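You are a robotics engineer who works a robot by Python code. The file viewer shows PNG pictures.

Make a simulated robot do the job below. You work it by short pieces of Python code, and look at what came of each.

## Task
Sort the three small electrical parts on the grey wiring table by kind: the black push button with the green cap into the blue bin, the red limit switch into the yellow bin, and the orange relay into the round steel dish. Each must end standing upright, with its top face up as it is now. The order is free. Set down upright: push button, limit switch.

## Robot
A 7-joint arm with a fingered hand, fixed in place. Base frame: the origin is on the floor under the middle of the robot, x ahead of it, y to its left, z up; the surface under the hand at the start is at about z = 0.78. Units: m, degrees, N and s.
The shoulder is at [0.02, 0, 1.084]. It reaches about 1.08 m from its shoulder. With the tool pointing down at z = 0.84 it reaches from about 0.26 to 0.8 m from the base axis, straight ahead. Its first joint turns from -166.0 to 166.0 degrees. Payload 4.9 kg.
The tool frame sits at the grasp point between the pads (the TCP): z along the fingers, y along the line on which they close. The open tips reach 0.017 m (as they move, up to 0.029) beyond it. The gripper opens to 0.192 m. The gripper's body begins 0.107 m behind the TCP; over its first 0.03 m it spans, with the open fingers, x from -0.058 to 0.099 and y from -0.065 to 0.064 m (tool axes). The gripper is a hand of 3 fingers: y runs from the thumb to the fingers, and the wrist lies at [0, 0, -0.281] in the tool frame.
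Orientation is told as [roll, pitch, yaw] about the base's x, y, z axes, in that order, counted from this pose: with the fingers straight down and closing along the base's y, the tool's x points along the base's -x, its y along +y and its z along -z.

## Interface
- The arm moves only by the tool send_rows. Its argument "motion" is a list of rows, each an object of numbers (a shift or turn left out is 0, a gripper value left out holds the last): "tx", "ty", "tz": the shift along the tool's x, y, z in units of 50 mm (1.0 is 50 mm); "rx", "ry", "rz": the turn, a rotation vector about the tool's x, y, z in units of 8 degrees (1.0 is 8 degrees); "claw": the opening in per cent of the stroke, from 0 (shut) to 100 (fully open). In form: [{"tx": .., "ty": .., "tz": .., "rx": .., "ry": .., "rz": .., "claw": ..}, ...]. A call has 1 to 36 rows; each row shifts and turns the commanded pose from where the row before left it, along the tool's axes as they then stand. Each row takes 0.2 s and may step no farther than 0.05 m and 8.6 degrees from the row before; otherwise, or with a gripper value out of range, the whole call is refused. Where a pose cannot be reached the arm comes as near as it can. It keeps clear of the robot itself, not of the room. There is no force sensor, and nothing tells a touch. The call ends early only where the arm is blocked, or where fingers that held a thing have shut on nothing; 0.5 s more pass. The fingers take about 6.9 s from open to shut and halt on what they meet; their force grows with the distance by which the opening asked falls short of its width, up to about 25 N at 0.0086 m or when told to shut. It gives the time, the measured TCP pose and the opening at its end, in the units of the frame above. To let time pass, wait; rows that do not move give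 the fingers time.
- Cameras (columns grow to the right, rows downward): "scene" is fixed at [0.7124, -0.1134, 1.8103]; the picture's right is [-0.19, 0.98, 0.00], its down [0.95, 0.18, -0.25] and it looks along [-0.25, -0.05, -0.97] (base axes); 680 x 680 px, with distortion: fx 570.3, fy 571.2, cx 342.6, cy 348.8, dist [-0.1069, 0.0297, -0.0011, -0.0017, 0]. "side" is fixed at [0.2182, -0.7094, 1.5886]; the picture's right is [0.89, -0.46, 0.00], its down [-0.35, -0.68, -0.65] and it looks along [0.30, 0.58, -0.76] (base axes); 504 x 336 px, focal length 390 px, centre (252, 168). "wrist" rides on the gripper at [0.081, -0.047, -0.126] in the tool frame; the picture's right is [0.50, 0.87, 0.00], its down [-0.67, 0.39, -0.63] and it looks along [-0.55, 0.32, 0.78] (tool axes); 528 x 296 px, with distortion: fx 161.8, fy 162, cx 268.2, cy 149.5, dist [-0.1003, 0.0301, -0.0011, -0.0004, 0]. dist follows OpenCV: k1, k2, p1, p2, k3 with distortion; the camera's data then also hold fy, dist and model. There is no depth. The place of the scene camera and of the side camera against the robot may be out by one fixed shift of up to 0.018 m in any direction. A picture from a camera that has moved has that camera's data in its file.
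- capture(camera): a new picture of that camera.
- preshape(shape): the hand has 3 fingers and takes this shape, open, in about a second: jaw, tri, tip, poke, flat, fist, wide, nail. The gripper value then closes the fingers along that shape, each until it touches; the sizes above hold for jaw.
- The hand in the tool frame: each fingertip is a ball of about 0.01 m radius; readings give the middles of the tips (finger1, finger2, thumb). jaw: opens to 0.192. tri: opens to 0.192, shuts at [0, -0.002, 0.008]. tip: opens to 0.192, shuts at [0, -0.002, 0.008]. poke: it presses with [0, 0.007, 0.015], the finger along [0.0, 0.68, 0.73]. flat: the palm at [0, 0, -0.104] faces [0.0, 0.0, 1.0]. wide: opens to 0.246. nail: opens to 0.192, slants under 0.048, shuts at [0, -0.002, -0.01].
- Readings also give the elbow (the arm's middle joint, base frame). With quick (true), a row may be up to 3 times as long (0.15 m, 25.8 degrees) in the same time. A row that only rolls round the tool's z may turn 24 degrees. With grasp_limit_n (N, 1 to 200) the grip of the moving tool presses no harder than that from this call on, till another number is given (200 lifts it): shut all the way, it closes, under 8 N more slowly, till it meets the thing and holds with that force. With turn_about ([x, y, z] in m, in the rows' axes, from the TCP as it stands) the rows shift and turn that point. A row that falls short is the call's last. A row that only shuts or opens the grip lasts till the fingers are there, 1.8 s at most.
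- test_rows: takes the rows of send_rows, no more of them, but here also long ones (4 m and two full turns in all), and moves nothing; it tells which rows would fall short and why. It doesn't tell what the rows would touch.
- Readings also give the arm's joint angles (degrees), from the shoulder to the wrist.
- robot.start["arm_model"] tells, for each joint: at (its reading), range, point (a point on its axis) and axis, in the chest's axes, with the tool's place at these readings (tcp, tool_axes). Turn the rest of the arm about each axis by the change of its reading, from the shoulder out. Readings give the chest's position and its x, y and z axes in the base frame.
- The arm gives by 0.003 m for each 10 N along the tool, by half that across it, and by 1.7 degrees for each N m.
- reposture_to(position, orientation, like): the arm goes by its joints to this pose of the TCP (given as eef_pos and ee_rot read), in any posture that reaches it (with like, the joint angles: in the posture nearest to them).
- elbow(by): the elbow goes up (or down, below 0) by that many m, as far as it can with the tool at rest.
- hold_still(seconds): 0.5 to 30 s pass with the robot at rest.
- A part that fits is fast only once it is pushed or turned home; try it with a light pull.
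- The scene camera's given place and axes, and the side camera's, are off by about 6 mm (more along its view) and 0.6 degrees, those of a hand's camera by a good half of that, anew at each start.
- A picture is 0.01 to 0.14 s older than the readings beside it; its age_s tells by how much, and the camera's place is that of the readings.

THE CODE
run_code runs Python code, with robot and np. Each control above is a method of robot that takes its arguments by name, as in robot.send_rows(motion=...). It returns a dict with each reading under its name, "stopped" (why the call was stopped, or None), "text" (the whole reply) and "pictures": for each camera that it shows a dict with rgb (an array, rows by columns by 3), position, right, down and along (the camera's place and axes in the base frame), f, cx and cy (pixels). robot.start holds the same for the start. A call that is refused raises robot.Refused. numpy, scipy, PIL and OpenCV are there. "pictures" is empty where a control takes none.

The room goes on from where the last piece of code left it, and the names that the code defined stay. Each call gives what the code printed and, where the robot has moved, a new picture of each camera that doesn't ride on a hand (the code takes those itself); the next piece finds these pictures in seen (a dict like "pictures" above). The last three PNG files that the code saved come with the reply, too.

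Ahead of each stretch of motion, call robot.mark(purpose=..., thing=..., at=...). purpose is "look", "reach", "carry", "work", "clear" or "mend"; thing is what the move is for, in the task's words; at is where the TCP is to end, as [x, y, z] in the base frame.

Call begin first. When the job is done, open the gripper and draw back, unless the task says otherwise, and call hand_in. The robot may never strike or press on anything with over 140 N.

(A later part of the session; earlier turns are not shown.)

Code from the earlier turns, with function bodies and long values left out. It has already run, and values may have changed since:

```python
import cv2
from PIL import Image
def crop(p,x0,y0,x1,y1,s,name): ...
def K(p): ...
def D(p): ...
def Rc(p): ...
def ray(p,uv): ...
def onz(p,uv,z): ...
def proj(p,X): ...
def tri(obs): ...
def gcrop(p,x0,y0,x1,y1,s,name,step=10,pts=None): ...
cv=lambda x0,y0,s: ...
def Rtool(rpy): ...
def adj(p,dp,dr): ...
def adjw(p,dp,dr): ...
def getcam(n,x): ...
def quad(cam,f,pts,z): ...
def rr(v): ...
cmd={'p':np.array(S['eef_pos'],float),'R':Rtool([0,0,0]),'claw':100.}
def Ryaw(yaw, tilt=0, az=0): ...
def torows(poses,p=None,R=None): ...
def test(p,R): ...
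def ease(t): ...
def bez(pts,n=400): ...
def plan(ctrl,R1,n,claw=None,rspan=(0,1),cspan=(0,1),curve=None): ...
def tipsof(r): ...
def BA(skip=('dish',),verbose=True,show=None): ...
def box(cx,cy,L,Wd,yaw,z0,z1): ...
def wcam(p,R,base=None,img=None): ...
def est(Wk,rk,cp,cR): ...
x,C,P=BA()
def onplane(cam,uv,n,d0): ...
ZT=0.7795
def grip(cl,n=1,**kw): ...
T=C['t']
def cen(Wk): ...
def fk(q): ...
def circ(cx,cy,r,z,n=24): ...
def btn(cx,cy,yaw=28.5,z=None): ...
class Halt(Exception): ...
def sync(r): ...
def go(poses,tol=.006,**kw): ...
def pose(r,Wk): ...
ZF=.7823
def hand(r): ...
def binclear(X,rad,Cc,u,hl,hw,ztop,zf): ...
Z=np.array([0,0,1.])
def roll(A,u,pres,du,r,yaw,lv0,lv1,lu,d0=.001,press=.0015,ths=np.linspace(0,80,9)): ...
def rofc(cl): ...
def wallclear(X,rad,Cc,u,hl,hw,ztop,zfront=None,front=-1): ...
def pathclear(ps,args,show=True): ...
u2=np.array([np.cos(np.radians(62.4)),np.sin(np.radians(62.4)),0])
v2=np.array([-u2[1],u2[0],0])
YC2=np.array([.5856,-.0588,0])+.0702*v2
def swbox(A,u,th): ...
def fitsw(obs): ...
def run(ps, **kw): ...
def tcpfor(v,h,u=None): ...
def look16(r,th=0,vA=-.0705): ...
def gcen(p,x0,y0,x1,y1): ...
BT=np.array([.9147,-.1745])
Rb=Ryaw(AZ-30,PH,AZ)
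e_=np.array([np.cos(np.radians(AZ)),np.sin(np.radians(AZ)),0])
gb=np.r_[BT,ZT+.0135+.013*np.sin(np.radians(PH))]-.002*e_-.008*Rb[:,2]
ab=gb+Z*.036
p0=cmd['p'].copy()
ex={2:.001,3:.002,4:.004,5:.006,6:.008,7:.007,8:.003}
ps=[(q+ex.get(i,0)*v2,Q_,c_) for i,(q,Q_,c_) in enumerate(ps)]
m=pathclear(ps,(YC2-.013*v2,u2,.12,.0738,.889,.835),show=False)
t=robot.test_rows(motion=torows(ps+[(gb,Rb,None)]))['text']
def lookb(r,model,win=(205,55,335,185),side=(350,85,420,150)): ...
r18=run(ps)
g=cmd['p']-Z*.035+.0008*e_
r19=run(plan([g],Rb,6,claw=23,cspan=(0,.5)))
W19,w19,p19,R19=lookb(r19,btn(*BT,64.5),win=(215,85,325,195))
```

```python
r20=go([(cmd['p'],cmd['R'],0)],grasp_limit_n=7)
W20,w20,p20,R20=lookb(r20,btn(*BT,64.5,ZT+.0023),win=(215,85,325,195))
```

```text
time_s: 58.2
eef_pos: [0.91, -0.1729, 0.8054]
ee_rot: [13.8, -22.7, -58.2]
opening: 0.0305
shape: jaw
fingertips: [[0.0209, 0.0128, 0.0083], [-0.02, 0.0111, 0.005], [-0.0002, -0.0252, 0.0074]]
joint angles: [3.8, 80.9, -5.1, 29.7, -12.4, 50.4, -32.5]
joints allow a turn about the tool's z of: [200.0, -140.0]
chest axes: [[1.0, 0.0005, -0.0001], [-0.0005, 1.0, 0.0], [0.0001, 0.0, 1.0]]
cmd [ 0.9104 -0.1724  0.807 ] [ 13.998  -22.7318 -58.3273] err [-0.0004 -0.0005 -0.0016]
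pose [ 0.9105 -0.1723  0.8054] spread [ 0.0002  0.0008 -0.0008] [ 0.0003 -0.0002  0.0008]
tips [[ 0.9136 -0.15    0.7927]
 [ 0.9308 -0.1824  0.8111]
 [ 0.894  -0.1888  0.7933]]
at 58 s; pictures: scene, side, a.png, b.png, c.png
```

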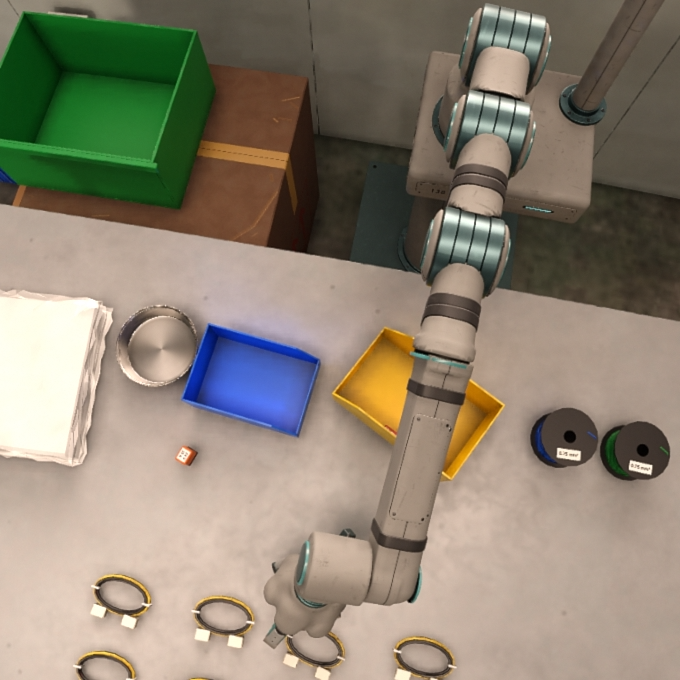

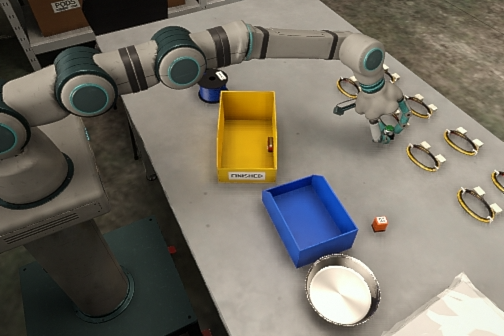

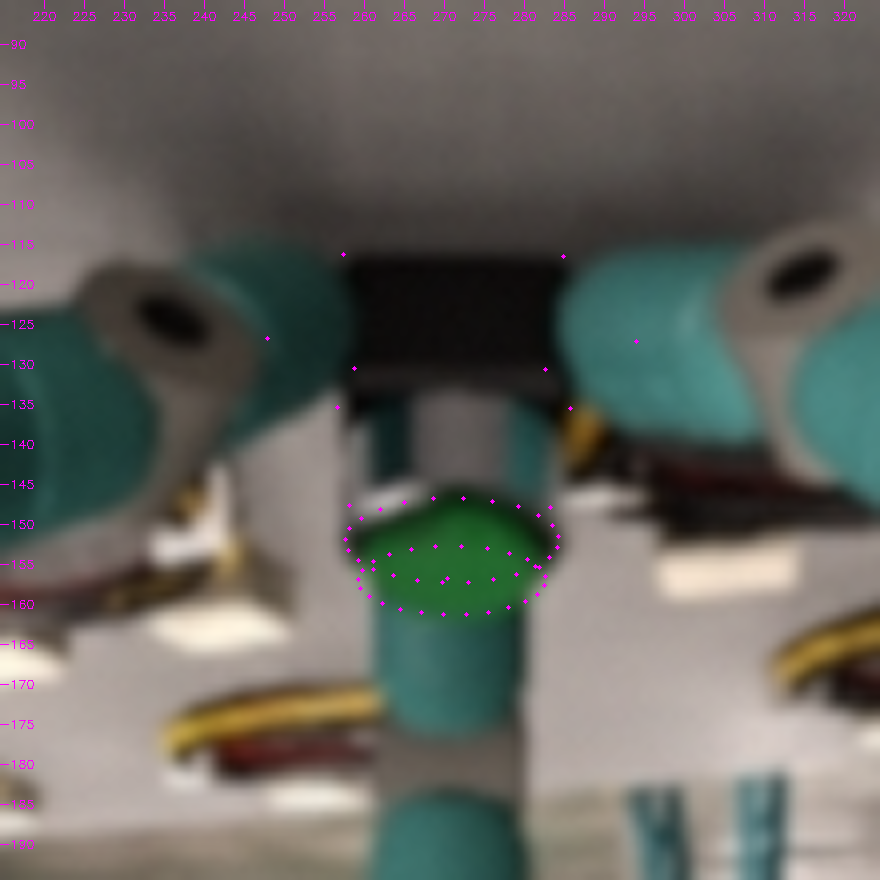

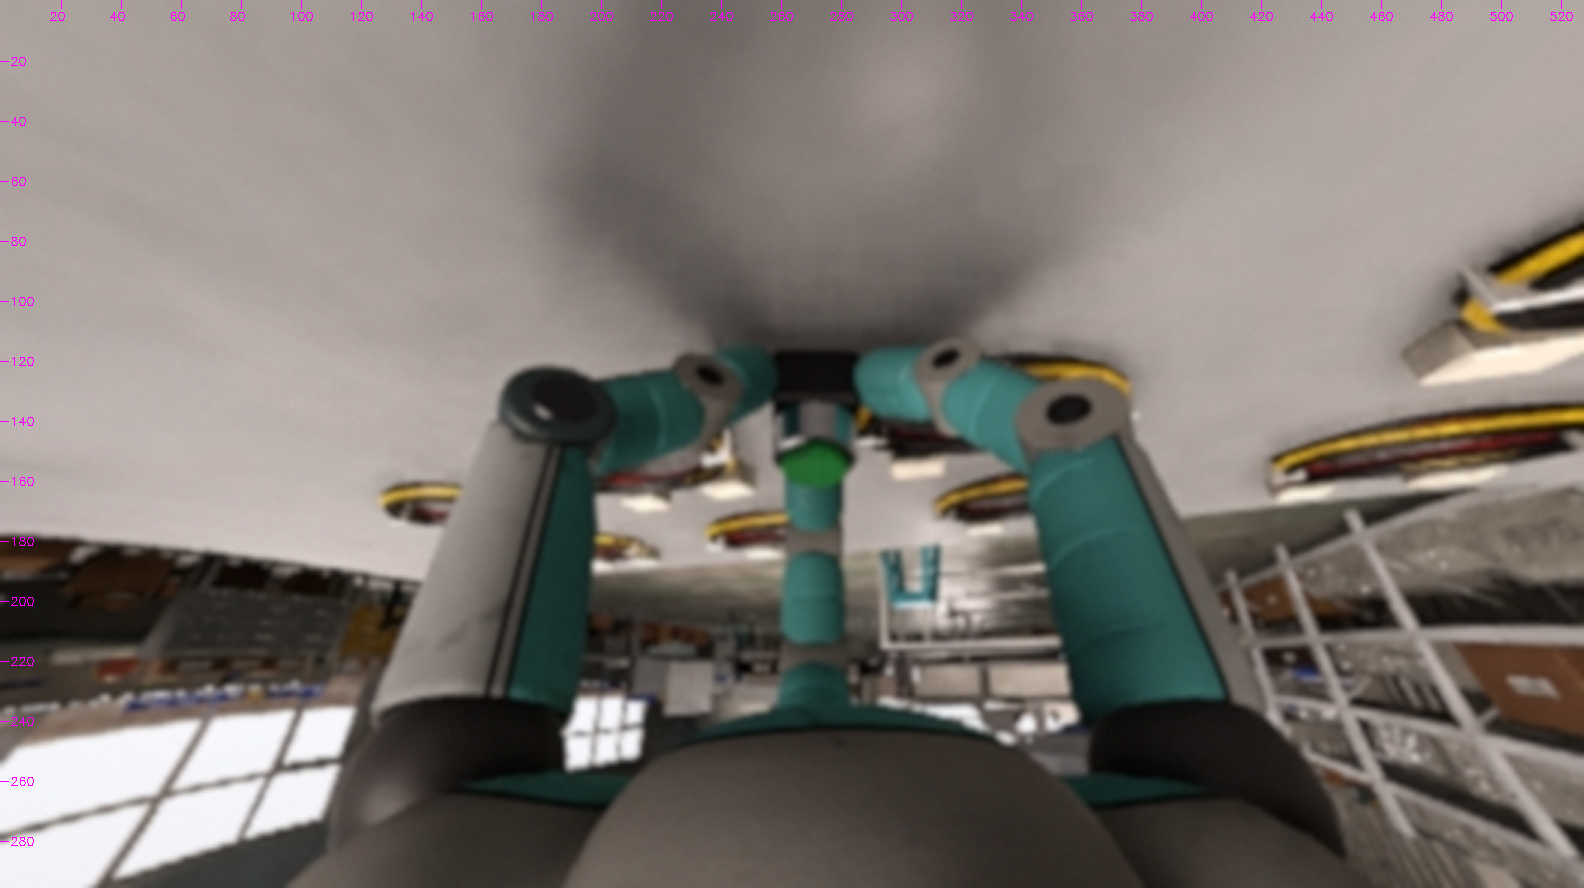

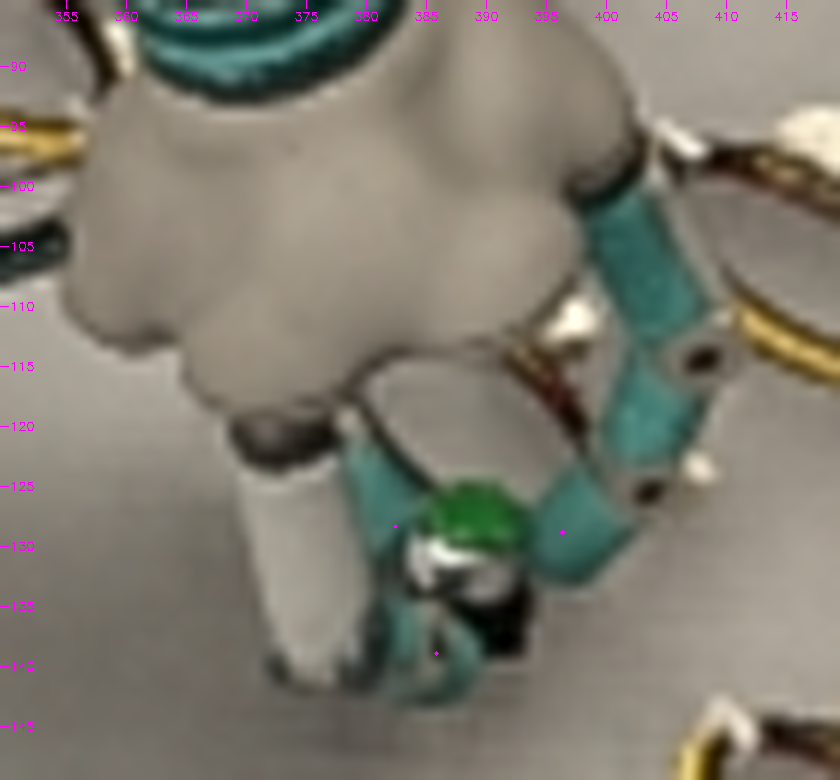

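```python
BQ=np.array([tri([(C['sc'],a_),(C['sd'],b_)])[0] for a_,b_ in(((207.6,322.3),(299.2,250.7)),((180.4,399.6),(358,228.5)),((297.8,434.5),(312.2,173.6)),((319.6,358.8),(261.3,190.2)))]);print(BQ)
BC=BQ.mean(0)*[1,1,0]; ubl=(BQ[2]+BQ[3]-BQ[0]-BQ[1])*[1,1,0]; print(np.linalg.norm(ubl)/2); ubl/=np.linalg.norm(ubl); vbl=np.array([-ubl[1],ubl[0],0]); hb=np.degrees(np.arctan2(ubl[1],ubl[0]))
print(BC,hb,(BQ-BC)@vbl)
def capmask(Wk,win=(250,135,292,175)):
    x0,y0,x1,y1=win;s=8
    im=cv2.resize(np.ascontiguousarray(Wk['rgb'][y0:y1,x0:x1]),None,fx=s,fy=s,interpolation=cv2.INTER_CUBIC);return im
im=np.hstack([cv2.resize(k['rgb'][105:170,250:292],None,fx=14,fy=14,interpolation=cv2.INTER_CUBIC) for k in(W19,W20)])
im=(255*(im/255.)**.6).astype(np.uint8)
for y in range(105,170,5): cv2.putText(im,str(y),(2,int((y-105+.5)*14)+4),0,.4,(255,0,255),1)
Image.fromarray(im).save('a.png')
for ph in(26,20,17,12,6,0):
    Rp=Ryaw(hb-90-30,ph,hb-90);best=None
    for dv in np.arange(-.04,.04,.001):
        H,rad,_=hand(.031);q=BC+dv*vbl+Z*(.8085-.0002*(26-ph));cl=wallclear(q+H@Rp.T,rad,BC,ubl,.1,.07,.858,.818,1)
        if best is None or cl.min()>best[0]: best=(cl.min(),dv,cl)
    print(ph,best)
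```

```text
[[ 0.4693 -0.4047  0.8589]
 [ 0.6085 -0.4174  0.8602]
 [ 0.6255 -0.2173  0.8193]
 [ 0.4877 -0.2057  0.8187]]
0.20033610474755079
[ 0.5478 -0.3113  0.    ] 84.93342011870615 [ 0.0699 -0.0699 -0.0692  0.0692]
26 (np.float64(0.008415038238749648), np.float64(-0.012999999999999977), array([0.0084, 0.0089, 0.0332, 0.027 ]))
20 (np.float64(0.0085581715288708), np.float64(-0.005999999999999971), array([0.0086, 0.0087, 0.0351, 0.027 ]))
17 (np.float64(0.00861767423399637), np.float64(-0.001999999999999967), array([0.0087, 0.0086, 0.0361, 0.027 ]))
12 (np.float64(0.007097598202422516), np.float64(0.004000000000000038), array([0.0076, 0.0071, 0.0377, 0.027 ]))
6 (np.float64(0.005682607863881495), np.float64(0.011000000000000044), array([0.0062, 0.0057, 0.0393, 0.027 ]))
0 (np.float64(0.00554000000000004), np.float64(0.01600000000000005), array([0.0055, 0.0056, 0.0405, 0.027 ]))
at 58 s; pictures: a.png
```

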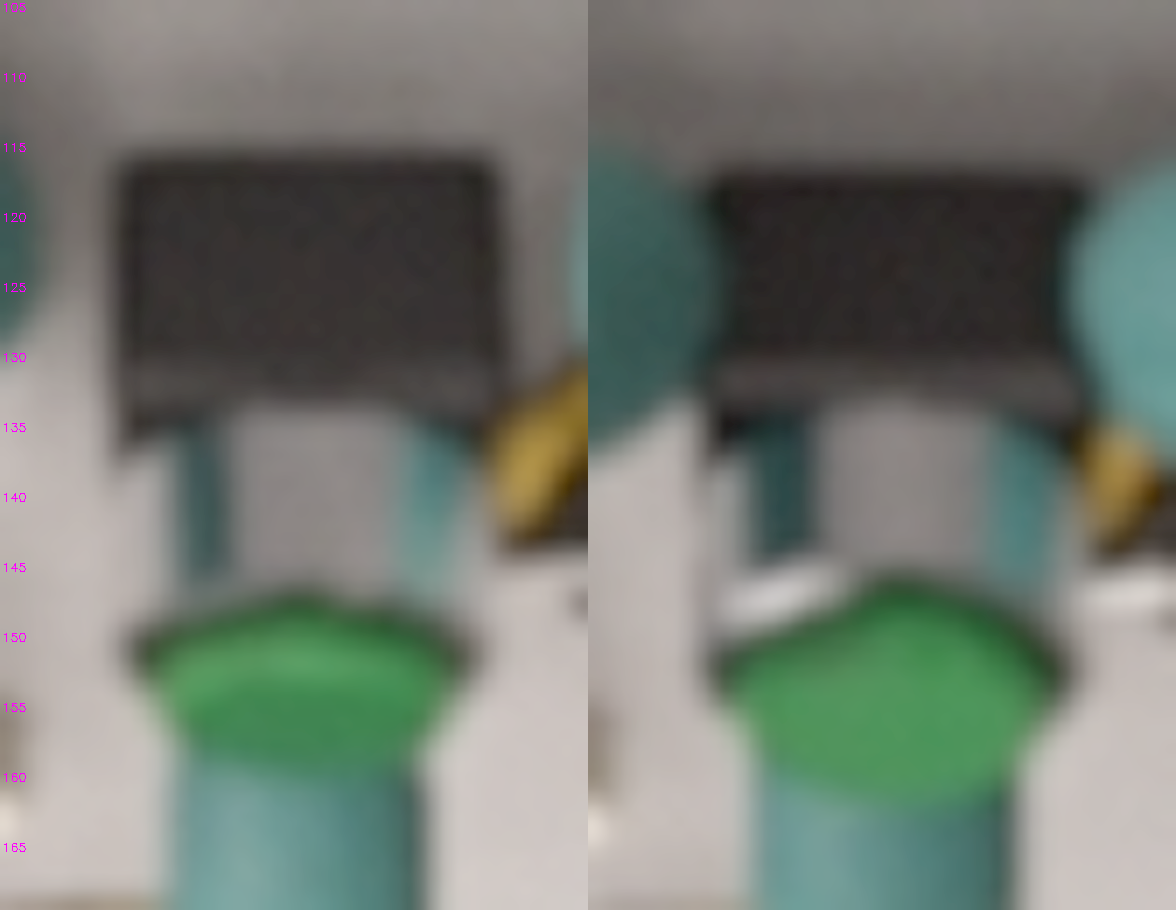

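```python
Rp=Ryaw(hb-120,16.5,hb-90); bp=BC-.0015*vbl; p0=cmd['p'].copy()
ps=plan([p0+[-.004,0,.09],p0+[-.09,-.03,.125],bp+Z*.95+[.04,.015,0],bp+Z*.94,bp+Z*.858],Rp,19,rspan=(.25,.85))
m=pathclear(ps,(BC,ubl,.1,.07,.859,.819,1));print(m)
m2=pathclear(ps,(YC2-.013*v2,u2,.12,.0738,.889,.835),show=False);print(m2)
t=robot.test_rows(motion=torows(ps+[(bp+Z*.806,Rp,None)]))['text'];print(t)
assert t.startswith('every row') and m[:4].min()>.015 and m2[:4].min()>.02
robot.mark(purpose='carry',thing='black push button with the green cap',at=(bp+Z*.807).tolist())
r21=go(ps)
W21,w21,p21,R21=lookb(r21,box(*BC[:2],.194,.134,hb,ZF,.859),win=(215,85,325,195),side=(265,150,360,250))
```

```text
[ 0.9102 -0.1725  0.8102] [171. 287. 180. 306.   9.]
[ 0.909  -0.1727  0.8199] [171. 286. 182. 306.  14.]
[ 0.905  -0.1739  0.8353] [171. 285. 184. 307.  25.]
[ 0.895  -0.1773  0.8543] [168. 278. 186. 302.  41.]
[ 0.8771 -0.1838  0.8732] [161. 265. 184. 288.  60.]
[ 0.8521 -0.1931  0.8896] [150. 246. 178. 268.  79.]
[ 0.8219 -0.2046  0.9029] [139. 223. 170. 243.  94.]
[ 0.7882 -0.2175  0.9134] [128. 200. 157. 218. 107.]
[ 0.7524 -0.2314  0.9214] [111. 178. 143. 192. 117.]
[ 0.7157 -0.2458  0.9269] [ 93. 163. 125. 170. 124.]
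[ 0.6793 -0.2601  0.93  ] [ 72. 155. 109. 152. 129.]
[ 0.6443 -0.2739  0.9303] [ 56. 148. 103. 136. 131.]
[ 0.612  -0.2867  0.9273] [ 50. 124. 102. 121. 129.]
[ 0.5837 -0.2979  0.9196] [ 49.  99. 105. 105. 121.]
[ 0.5627 -0.3062  0.9053] [ 47.  75. 102.  88. 107.]
[ 0.5526 -0.3101  0.8867] [45. 56. 94. 73. 88.]
[ 0.5498 -0.3112  0.871 ] [42. 45. 86. 62. 73.]
[ 0.5493 -0.3114  0.8613] [39. 38. 81. 56. 63.]
[ 0.5492 -0.3114  0.858 ] [38. 36. 79. 54. 60.]
[0.0383 0.0361 0.0786 0.0543 0.0091]
[0.0867 0.1741 0.172  0.1046 0.0091]
every row is in reach
fingertips at the last pose, as now bent (base frame): [[0.542, -0.289, 0.795], [0.573, -0.314, 0.807], [0.538, -0.332, 0.795]]
time_s: 62.3
eef_pos: [0.5496, -0.3118, 0.8595]
ee_rot: [8.1, -14.3, -36.1]
opening: 0.0313
shape: jaw
fingertips: [[0.0208, 0.0118, 0.007], [-0.0212, 0.0109, 0.0072], [-0.0003, -0.0255, 0.0066]]
joint angles: [26.9, 23.8, 8.1, 98.9, 10.3, 34.3, -89.5]
joints allow a turn about the tool's z of: [260.0, -80.0]
chest axes: [[1.0, 0.0005, -0.0001], [-0.0005, 1.0, 0.0], [0.0001, 0.0, 1.0]]
cmd [ 0.5492 -0.3114  0.858 ] [  8.4246 -14.2388 -36.1207] err [ 0.0004 -0.0004  0.0015]
pose [ 0.5491 -0.3116  0.8583] spread [-0.0005  0.0004 -0.0005] [ 0.     -0.0003 -0.0007]
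tips [[ 0.5414 -0.2903  0.8481]
 [ 0.5738 -0.315   0.8582]
 [ 0.5371 -0.3329  0.8486]]
at 62 s; pictures: scene, side, a.png, b.png, c.png
```

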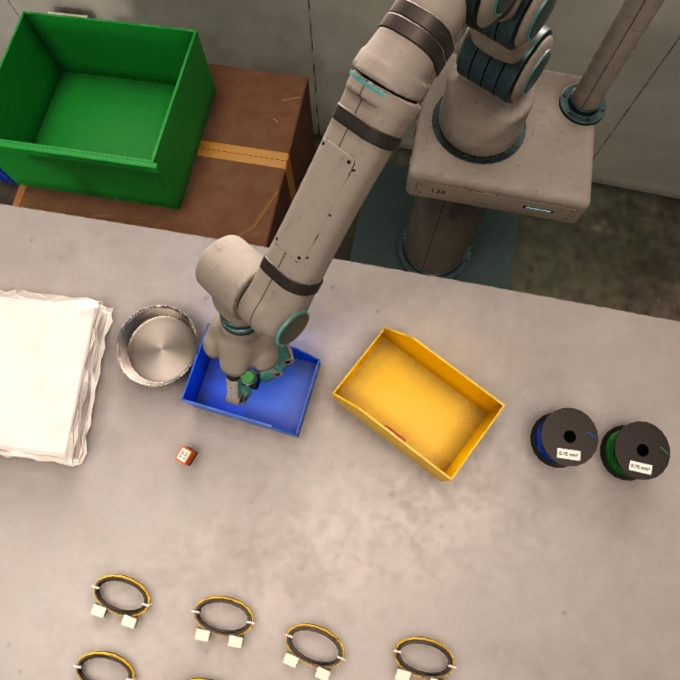

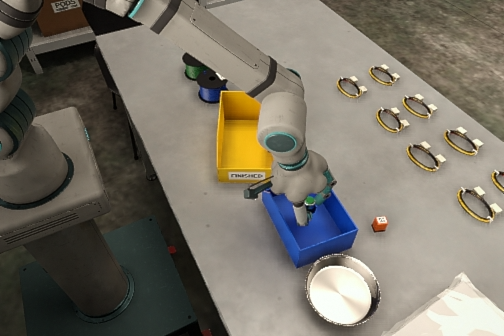

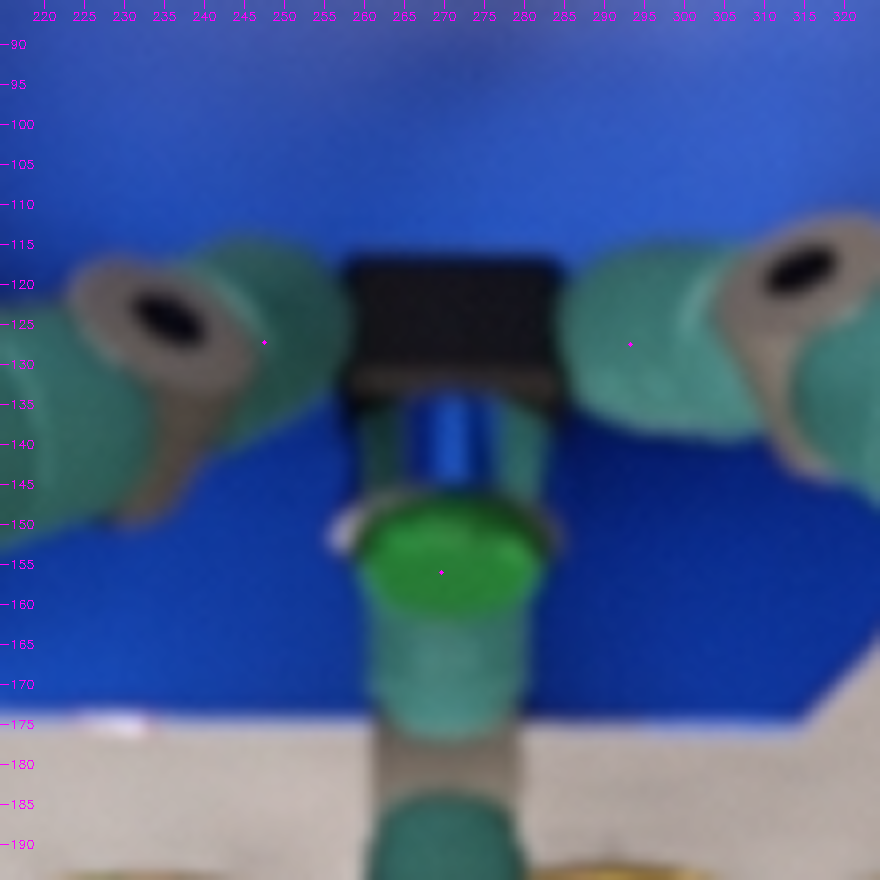

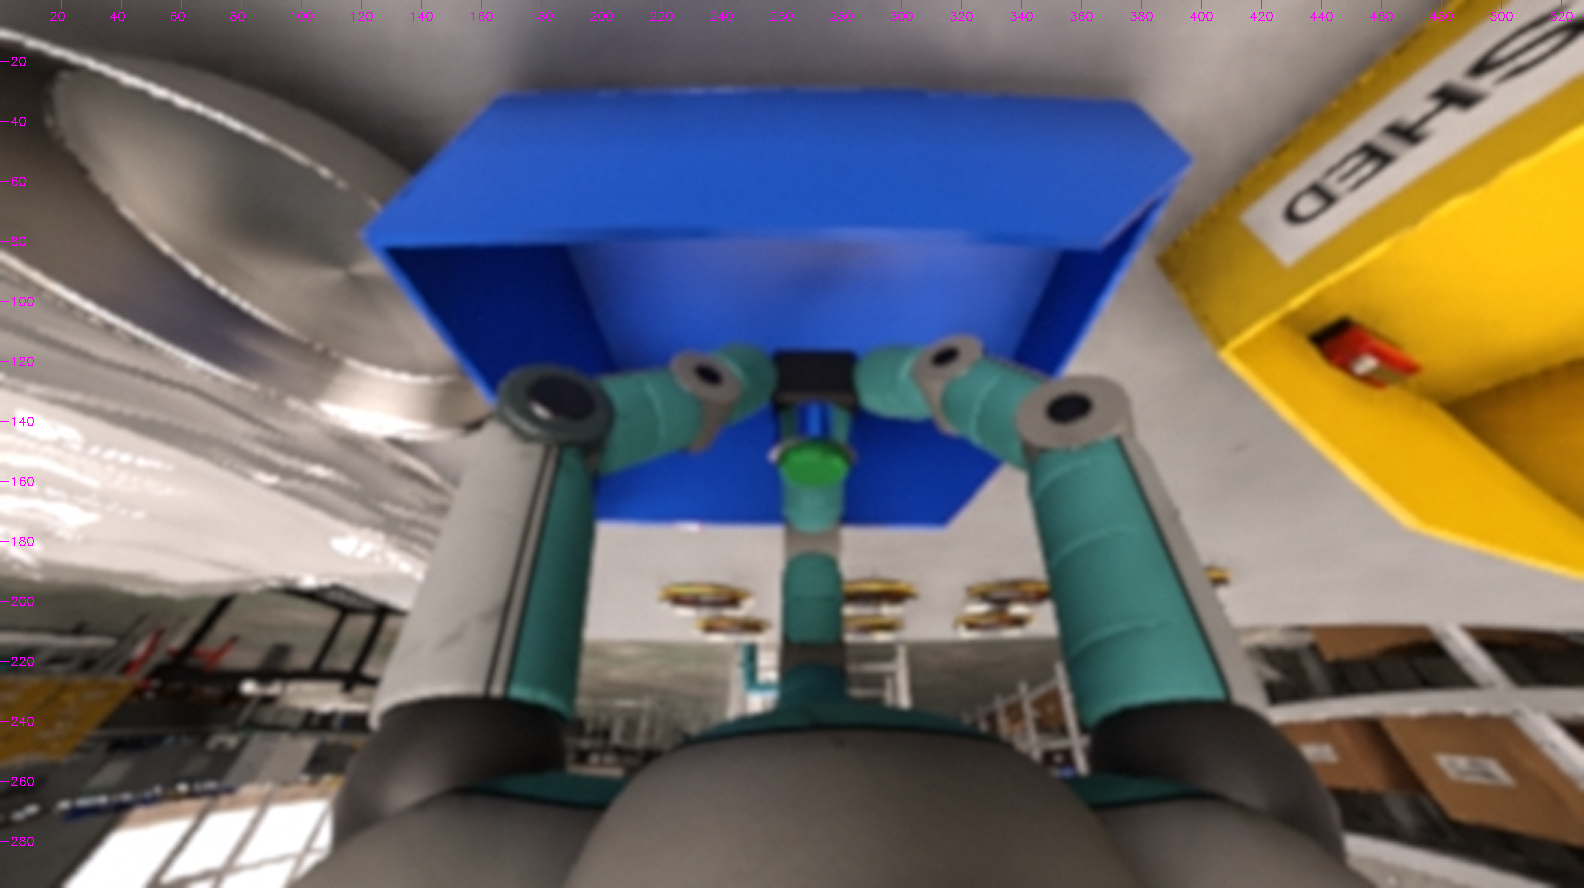

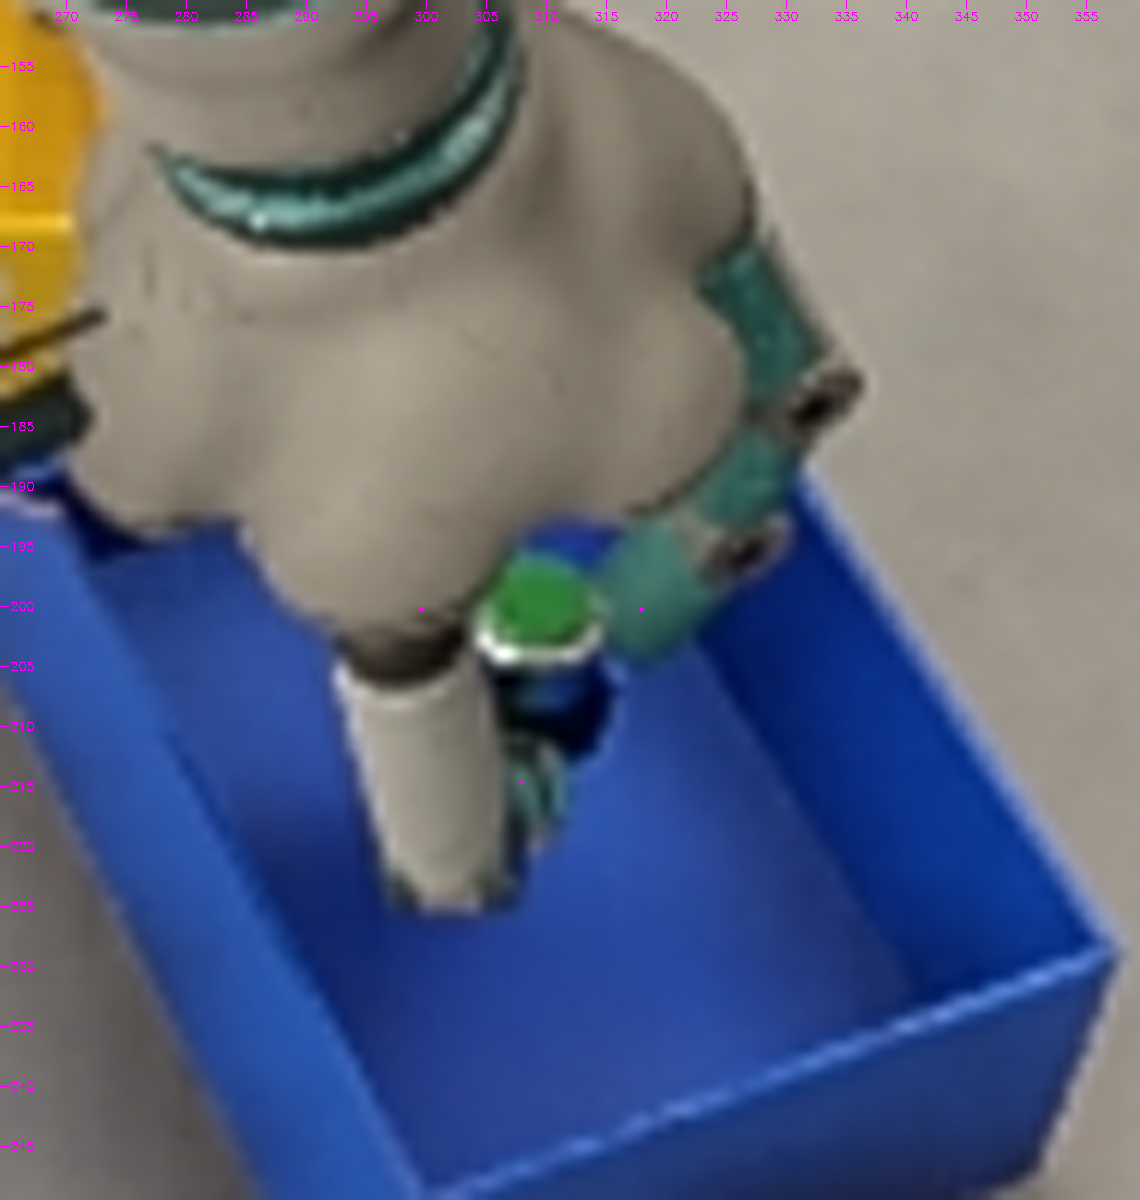

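```python
def onvp(cam,uv,pt,n):
    o,d=ray(cam,uv);return o+d*((pt-o)@n)/(d@n)
Eg=onvp(w20,(271,116.7),np.r_[BT,0]-.0125*e_,e_); print('edge at grasp',Eg, onvp(w19,(271,115.3),np.r_[BT,0]-.01325*e_,e_))
Et=R20.T@(Eg-p20); print('edge now',p21+R21@Et)
for uv in[(165,31.5),(271,29),(377,33.5)]: print('near bottom',(onz(w21,uv,.7795)-BC)@np.c_[ubl,vbl],onvp(w21,uv,BC+.0695*vbl,vbl)[2])
for uv in[(120,78),(271,78.5),(366,82.3),(315,175.5),(210,173.3)]: print('rim',(onz(w21,uv,.859)-BC)@np.c_[ubl,vbl])
for uv in[(188.5,82),(204,122),(353,84),(337,123)]: print('floor',(onz(w21,uv,ZF)-BC)@np.c_[ubl,vbl])
SC21=seen['scene'];SD21=seen['side']
cp=tri([(C['sc'],gcen(SC21,240,368,260,388)),(C['sd'],gcen(SD21,303,193,314,205)),(w21,(270.7,155.8))]);print('cap',cp)
gcrop(SC21,215,350,285,410,14,'a.png',5)
```

```text
edge at grasp [ 0.9033 -0.1693  0.7816] [ 0.9026 -0.169   0.7824]
edge now [ 0.5373 -0.3109  0.8362]
near bottom [-0.1011  0.0668] 0.7880102733897469
near bottom [-0.0012  0.0668] 0.78781540894129
near bottom [0.0991 0.0661] 0.7901318813534476
rim [-0.0985  0.0677]
rim [-0.0014  0.0651]
rim [0.0594 0.0643]
rim [ 0.0589 -0.0728]
rim [-0.0794 -0.0688]
floor [-0.0975  0.0146]
floor [-0.1003 -0.0529]
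floor [0.0966 0.0133]
floor [ 0.0998 -0.0532]
cap (array([ 0.5511, -0.3123,  0.8712]), [array([ 0.01, -0.4 ]), array([ 0.41, -0.35]), array([-0.  , -0.88])])
at 62 s; pictures: a.png
```

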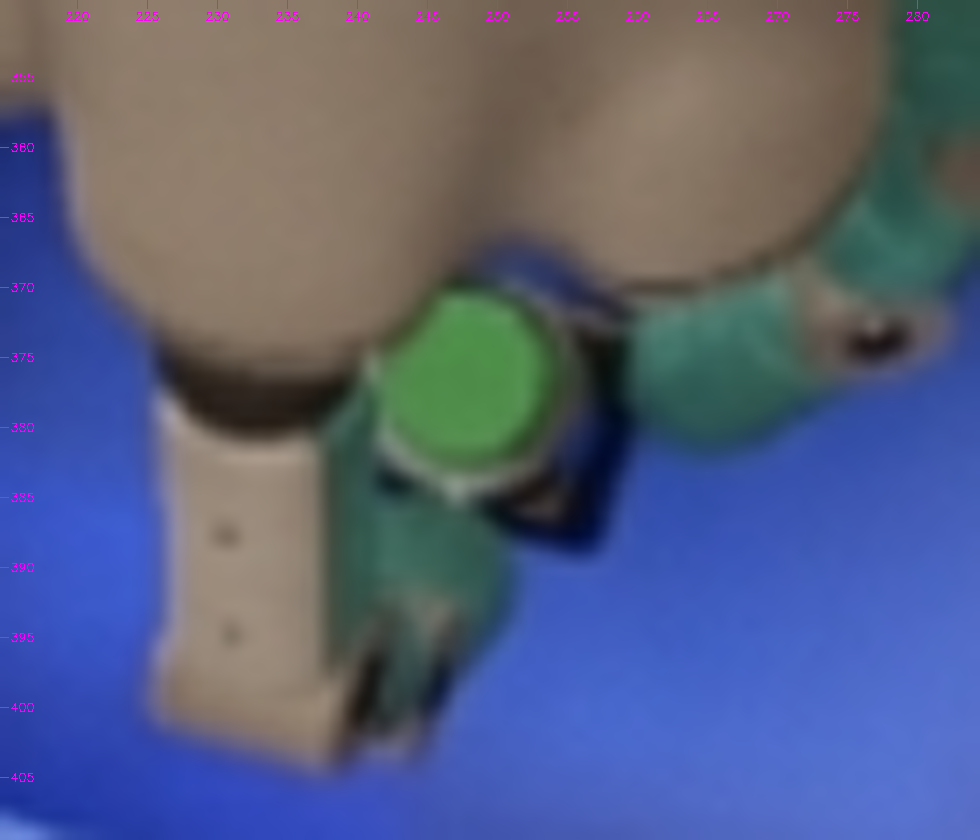

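```python
g=cmd['p']-Z*.052-.001*vbl
robot.mark(purpose='carry',thing='black push button with the green cap',at=g.tolist())
r22=go(plan([g],Rp,7))
W22,w22,p22,R22=lookb(r22,box(*BC[:2],.194,.134,hb,ZF,.859),win=(215,85,325,195),side=(265,160,360,260))
print('edge',p22+R22@Et-Z*.0021)
```

```text
time_s: 64.0
eef_pos: [0.5496, -0.3118, 0.8069]
ee_rot: [8.1, -14.4, -36.1]
opening: 0.0316
shape: jaw
fingertips: [[0.0208, 0.0118, 0.007], [-0.0212, 0.0109, 0.0072], [-0.0003, -0.0255, 0.0066]]
joint angles: [26.9, 27.8, 10.5, 97.7, 12.0, 29.1, -91.5]
joints allow a turn about the tool's z of: [260.0, -80.0]
chest axes: [[1.0, 0.0005, 0.0], [-0.0005, 1.0, 0.0], [0.0, 0.0, 1.0]]
cmd [ 0.5502 -0.3115  0.806 ] [  8.4246 -14.2388 -36.1207] err [-0.0006 -0.0003  0.0009]
pose [ 0.549  -0.3112  0.8064] spread [-0.0009  0.0008 -0.0004] [ 0.0003 -0.0002 -0.0002]
tips [[ 0.5413 -0.2899  0.7961]
 [ 0.5737 -0.3146  0.8062]
 [ 0.537  -0.3325  0.7966]]
edge [ 0.5373 -0.3105  0.7821]
at 64 s; pictures: scene, side, a.png, b.png, c.png
```

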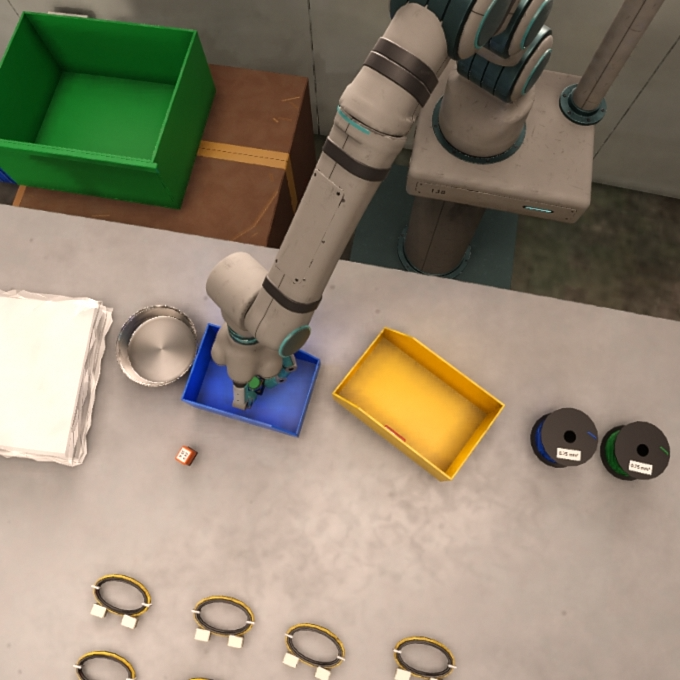

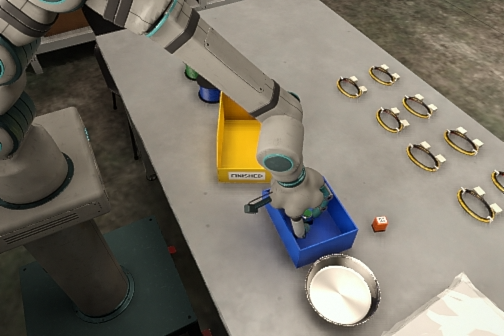

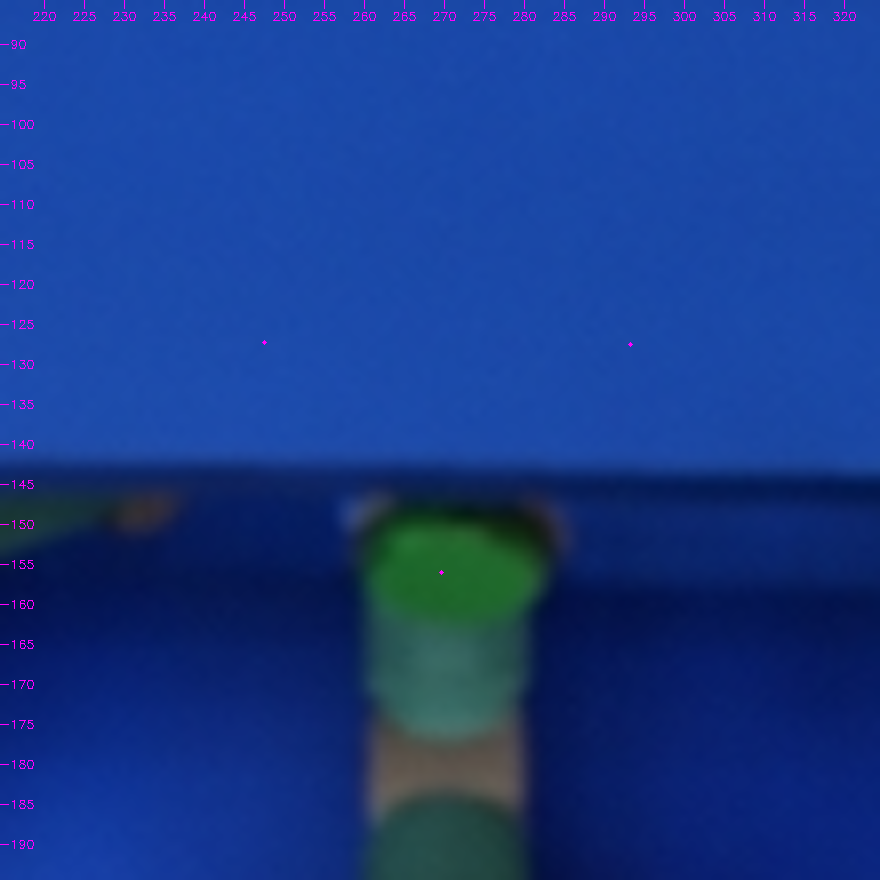

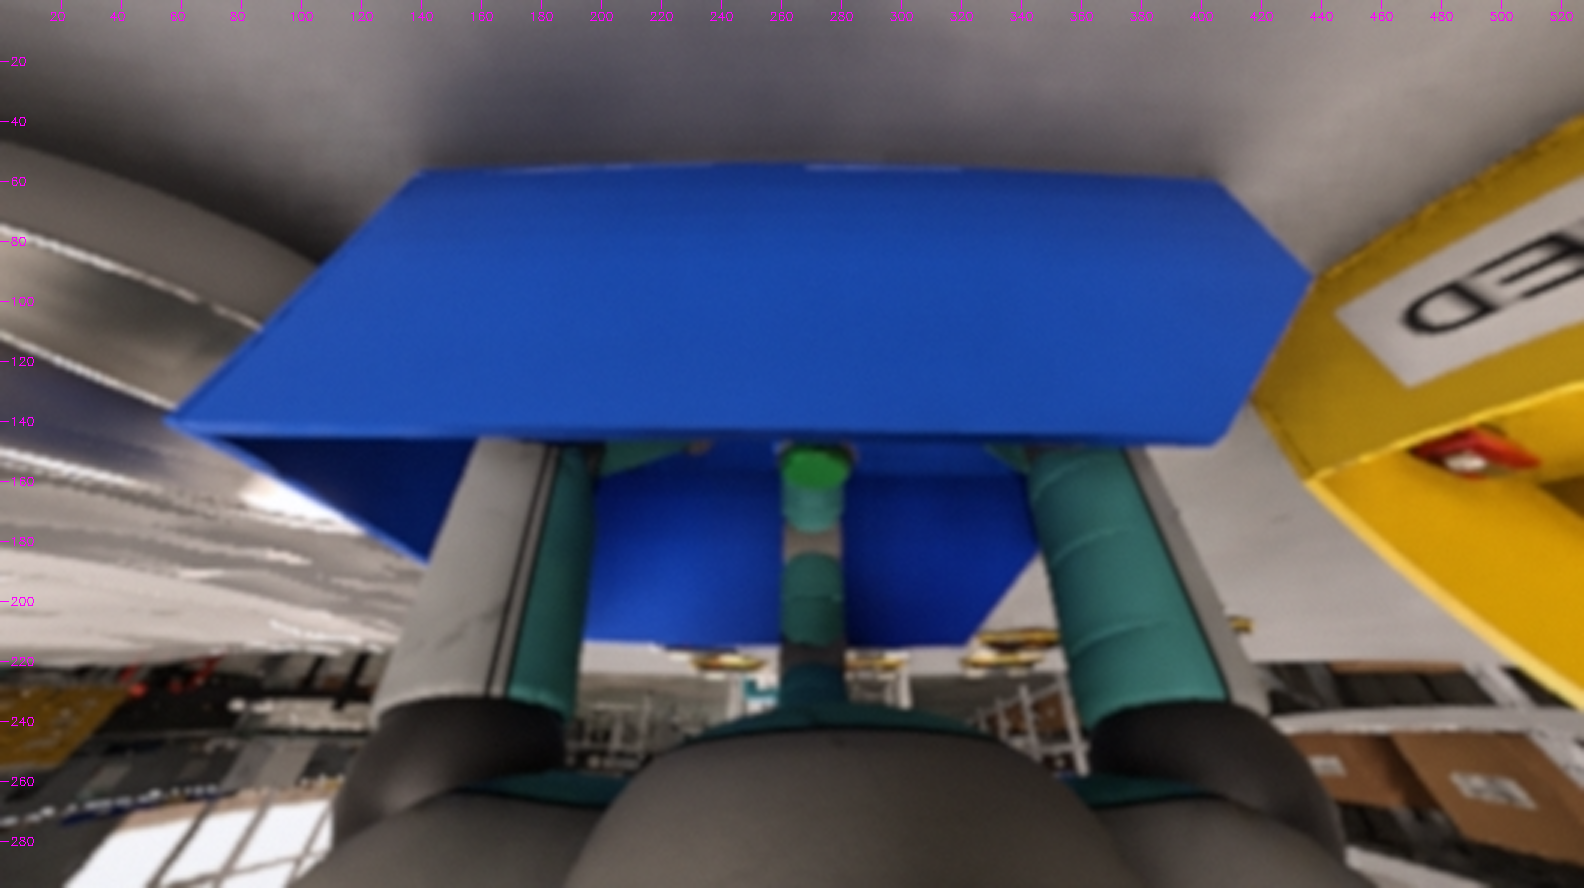

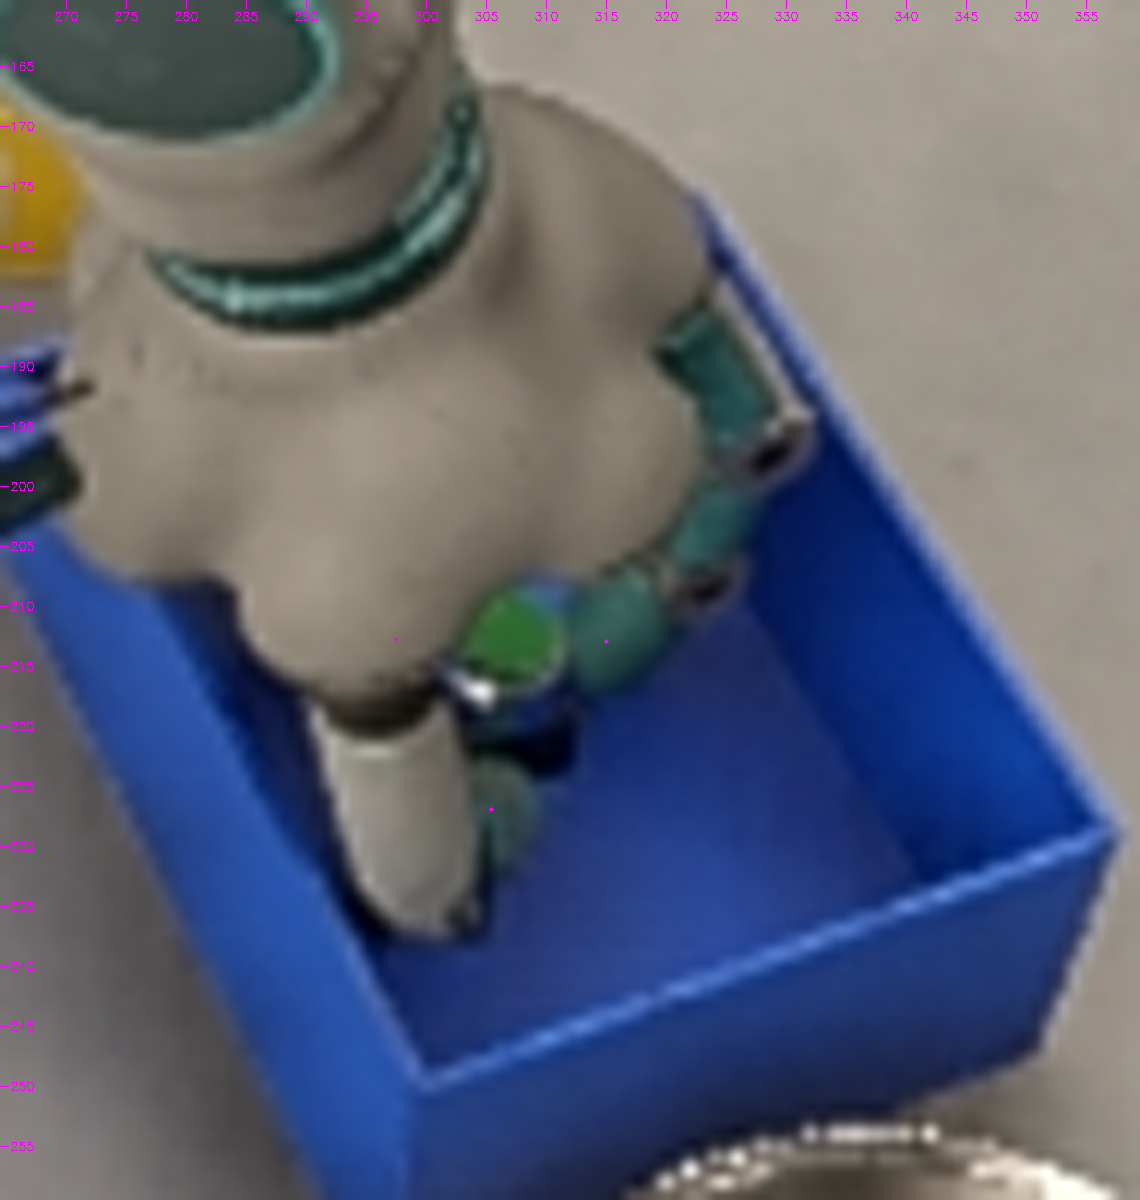

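```python
p0=cmd['p'].copy(); up=p0+Z*.075
ps=[(p0,Rp,24)]+plan([up],Rp,6)
sv=cmd['claw'];cmd['claw']=24
m=pathclear(ps,(BC,ubl,.1,.07,.859,.819,1),show=False);print(m);cmd['claw']=sv
robot.mark(purpose='clear',thing='black push button with the green cap',at=up.tolist())
r23=run(ps)
W23=robot.capture(camera='wrist')['pictures']['wrist']
p23,R23=pose(r23,W23); w23=wcam(p23,R23,base=C['t'])
gcrop(W23,0,0,528,296,3,'b.png',20)
gcrop(W21,0,0,200,160,6,'a.png',10)
gcrop(W23,0,0,200,160,6,'c.png',10)
```

```text
[0.0057 0.0086 0.0341 0.0256 0.0043]
time_s: 66.5
eef_pos: [0.5508, -0.311, 0.8797]
ee_rot: [8.1, -14.3, -36.1]
opening: 0.0454
shape: jaw
fingertips: [[0.0283, 0.0163, 0.0076], [-0.0276, 0.0163, 0.0081], [0.0003, -0.0329, 0.008]]
joint angles: [26.8, 21.7, 8.0, 98.6, 9.6, 36.7, -88.6]
joints allow a turn about the tool's z of: [260.0, -80.0]
chest axes: [[1.0, 0.0005, -0.0001], [-0.0005, 1.0, 0.0], [0.0001, 0.0, 1.0]]
cmd [ 0.5502 -0.3115  0.881 ] [  8.4246 -14.2388 -36.1207] err [ 0.0006  0.0005 -0.0013]
pose [ 0.5504 -0.3112  0.8799] spread [ 0.0002  0.     -0.0005] [-0.0006 -0.0003  0.0007]
at 67 s; pictures: scene, side, b.png, a.png, c.png
```

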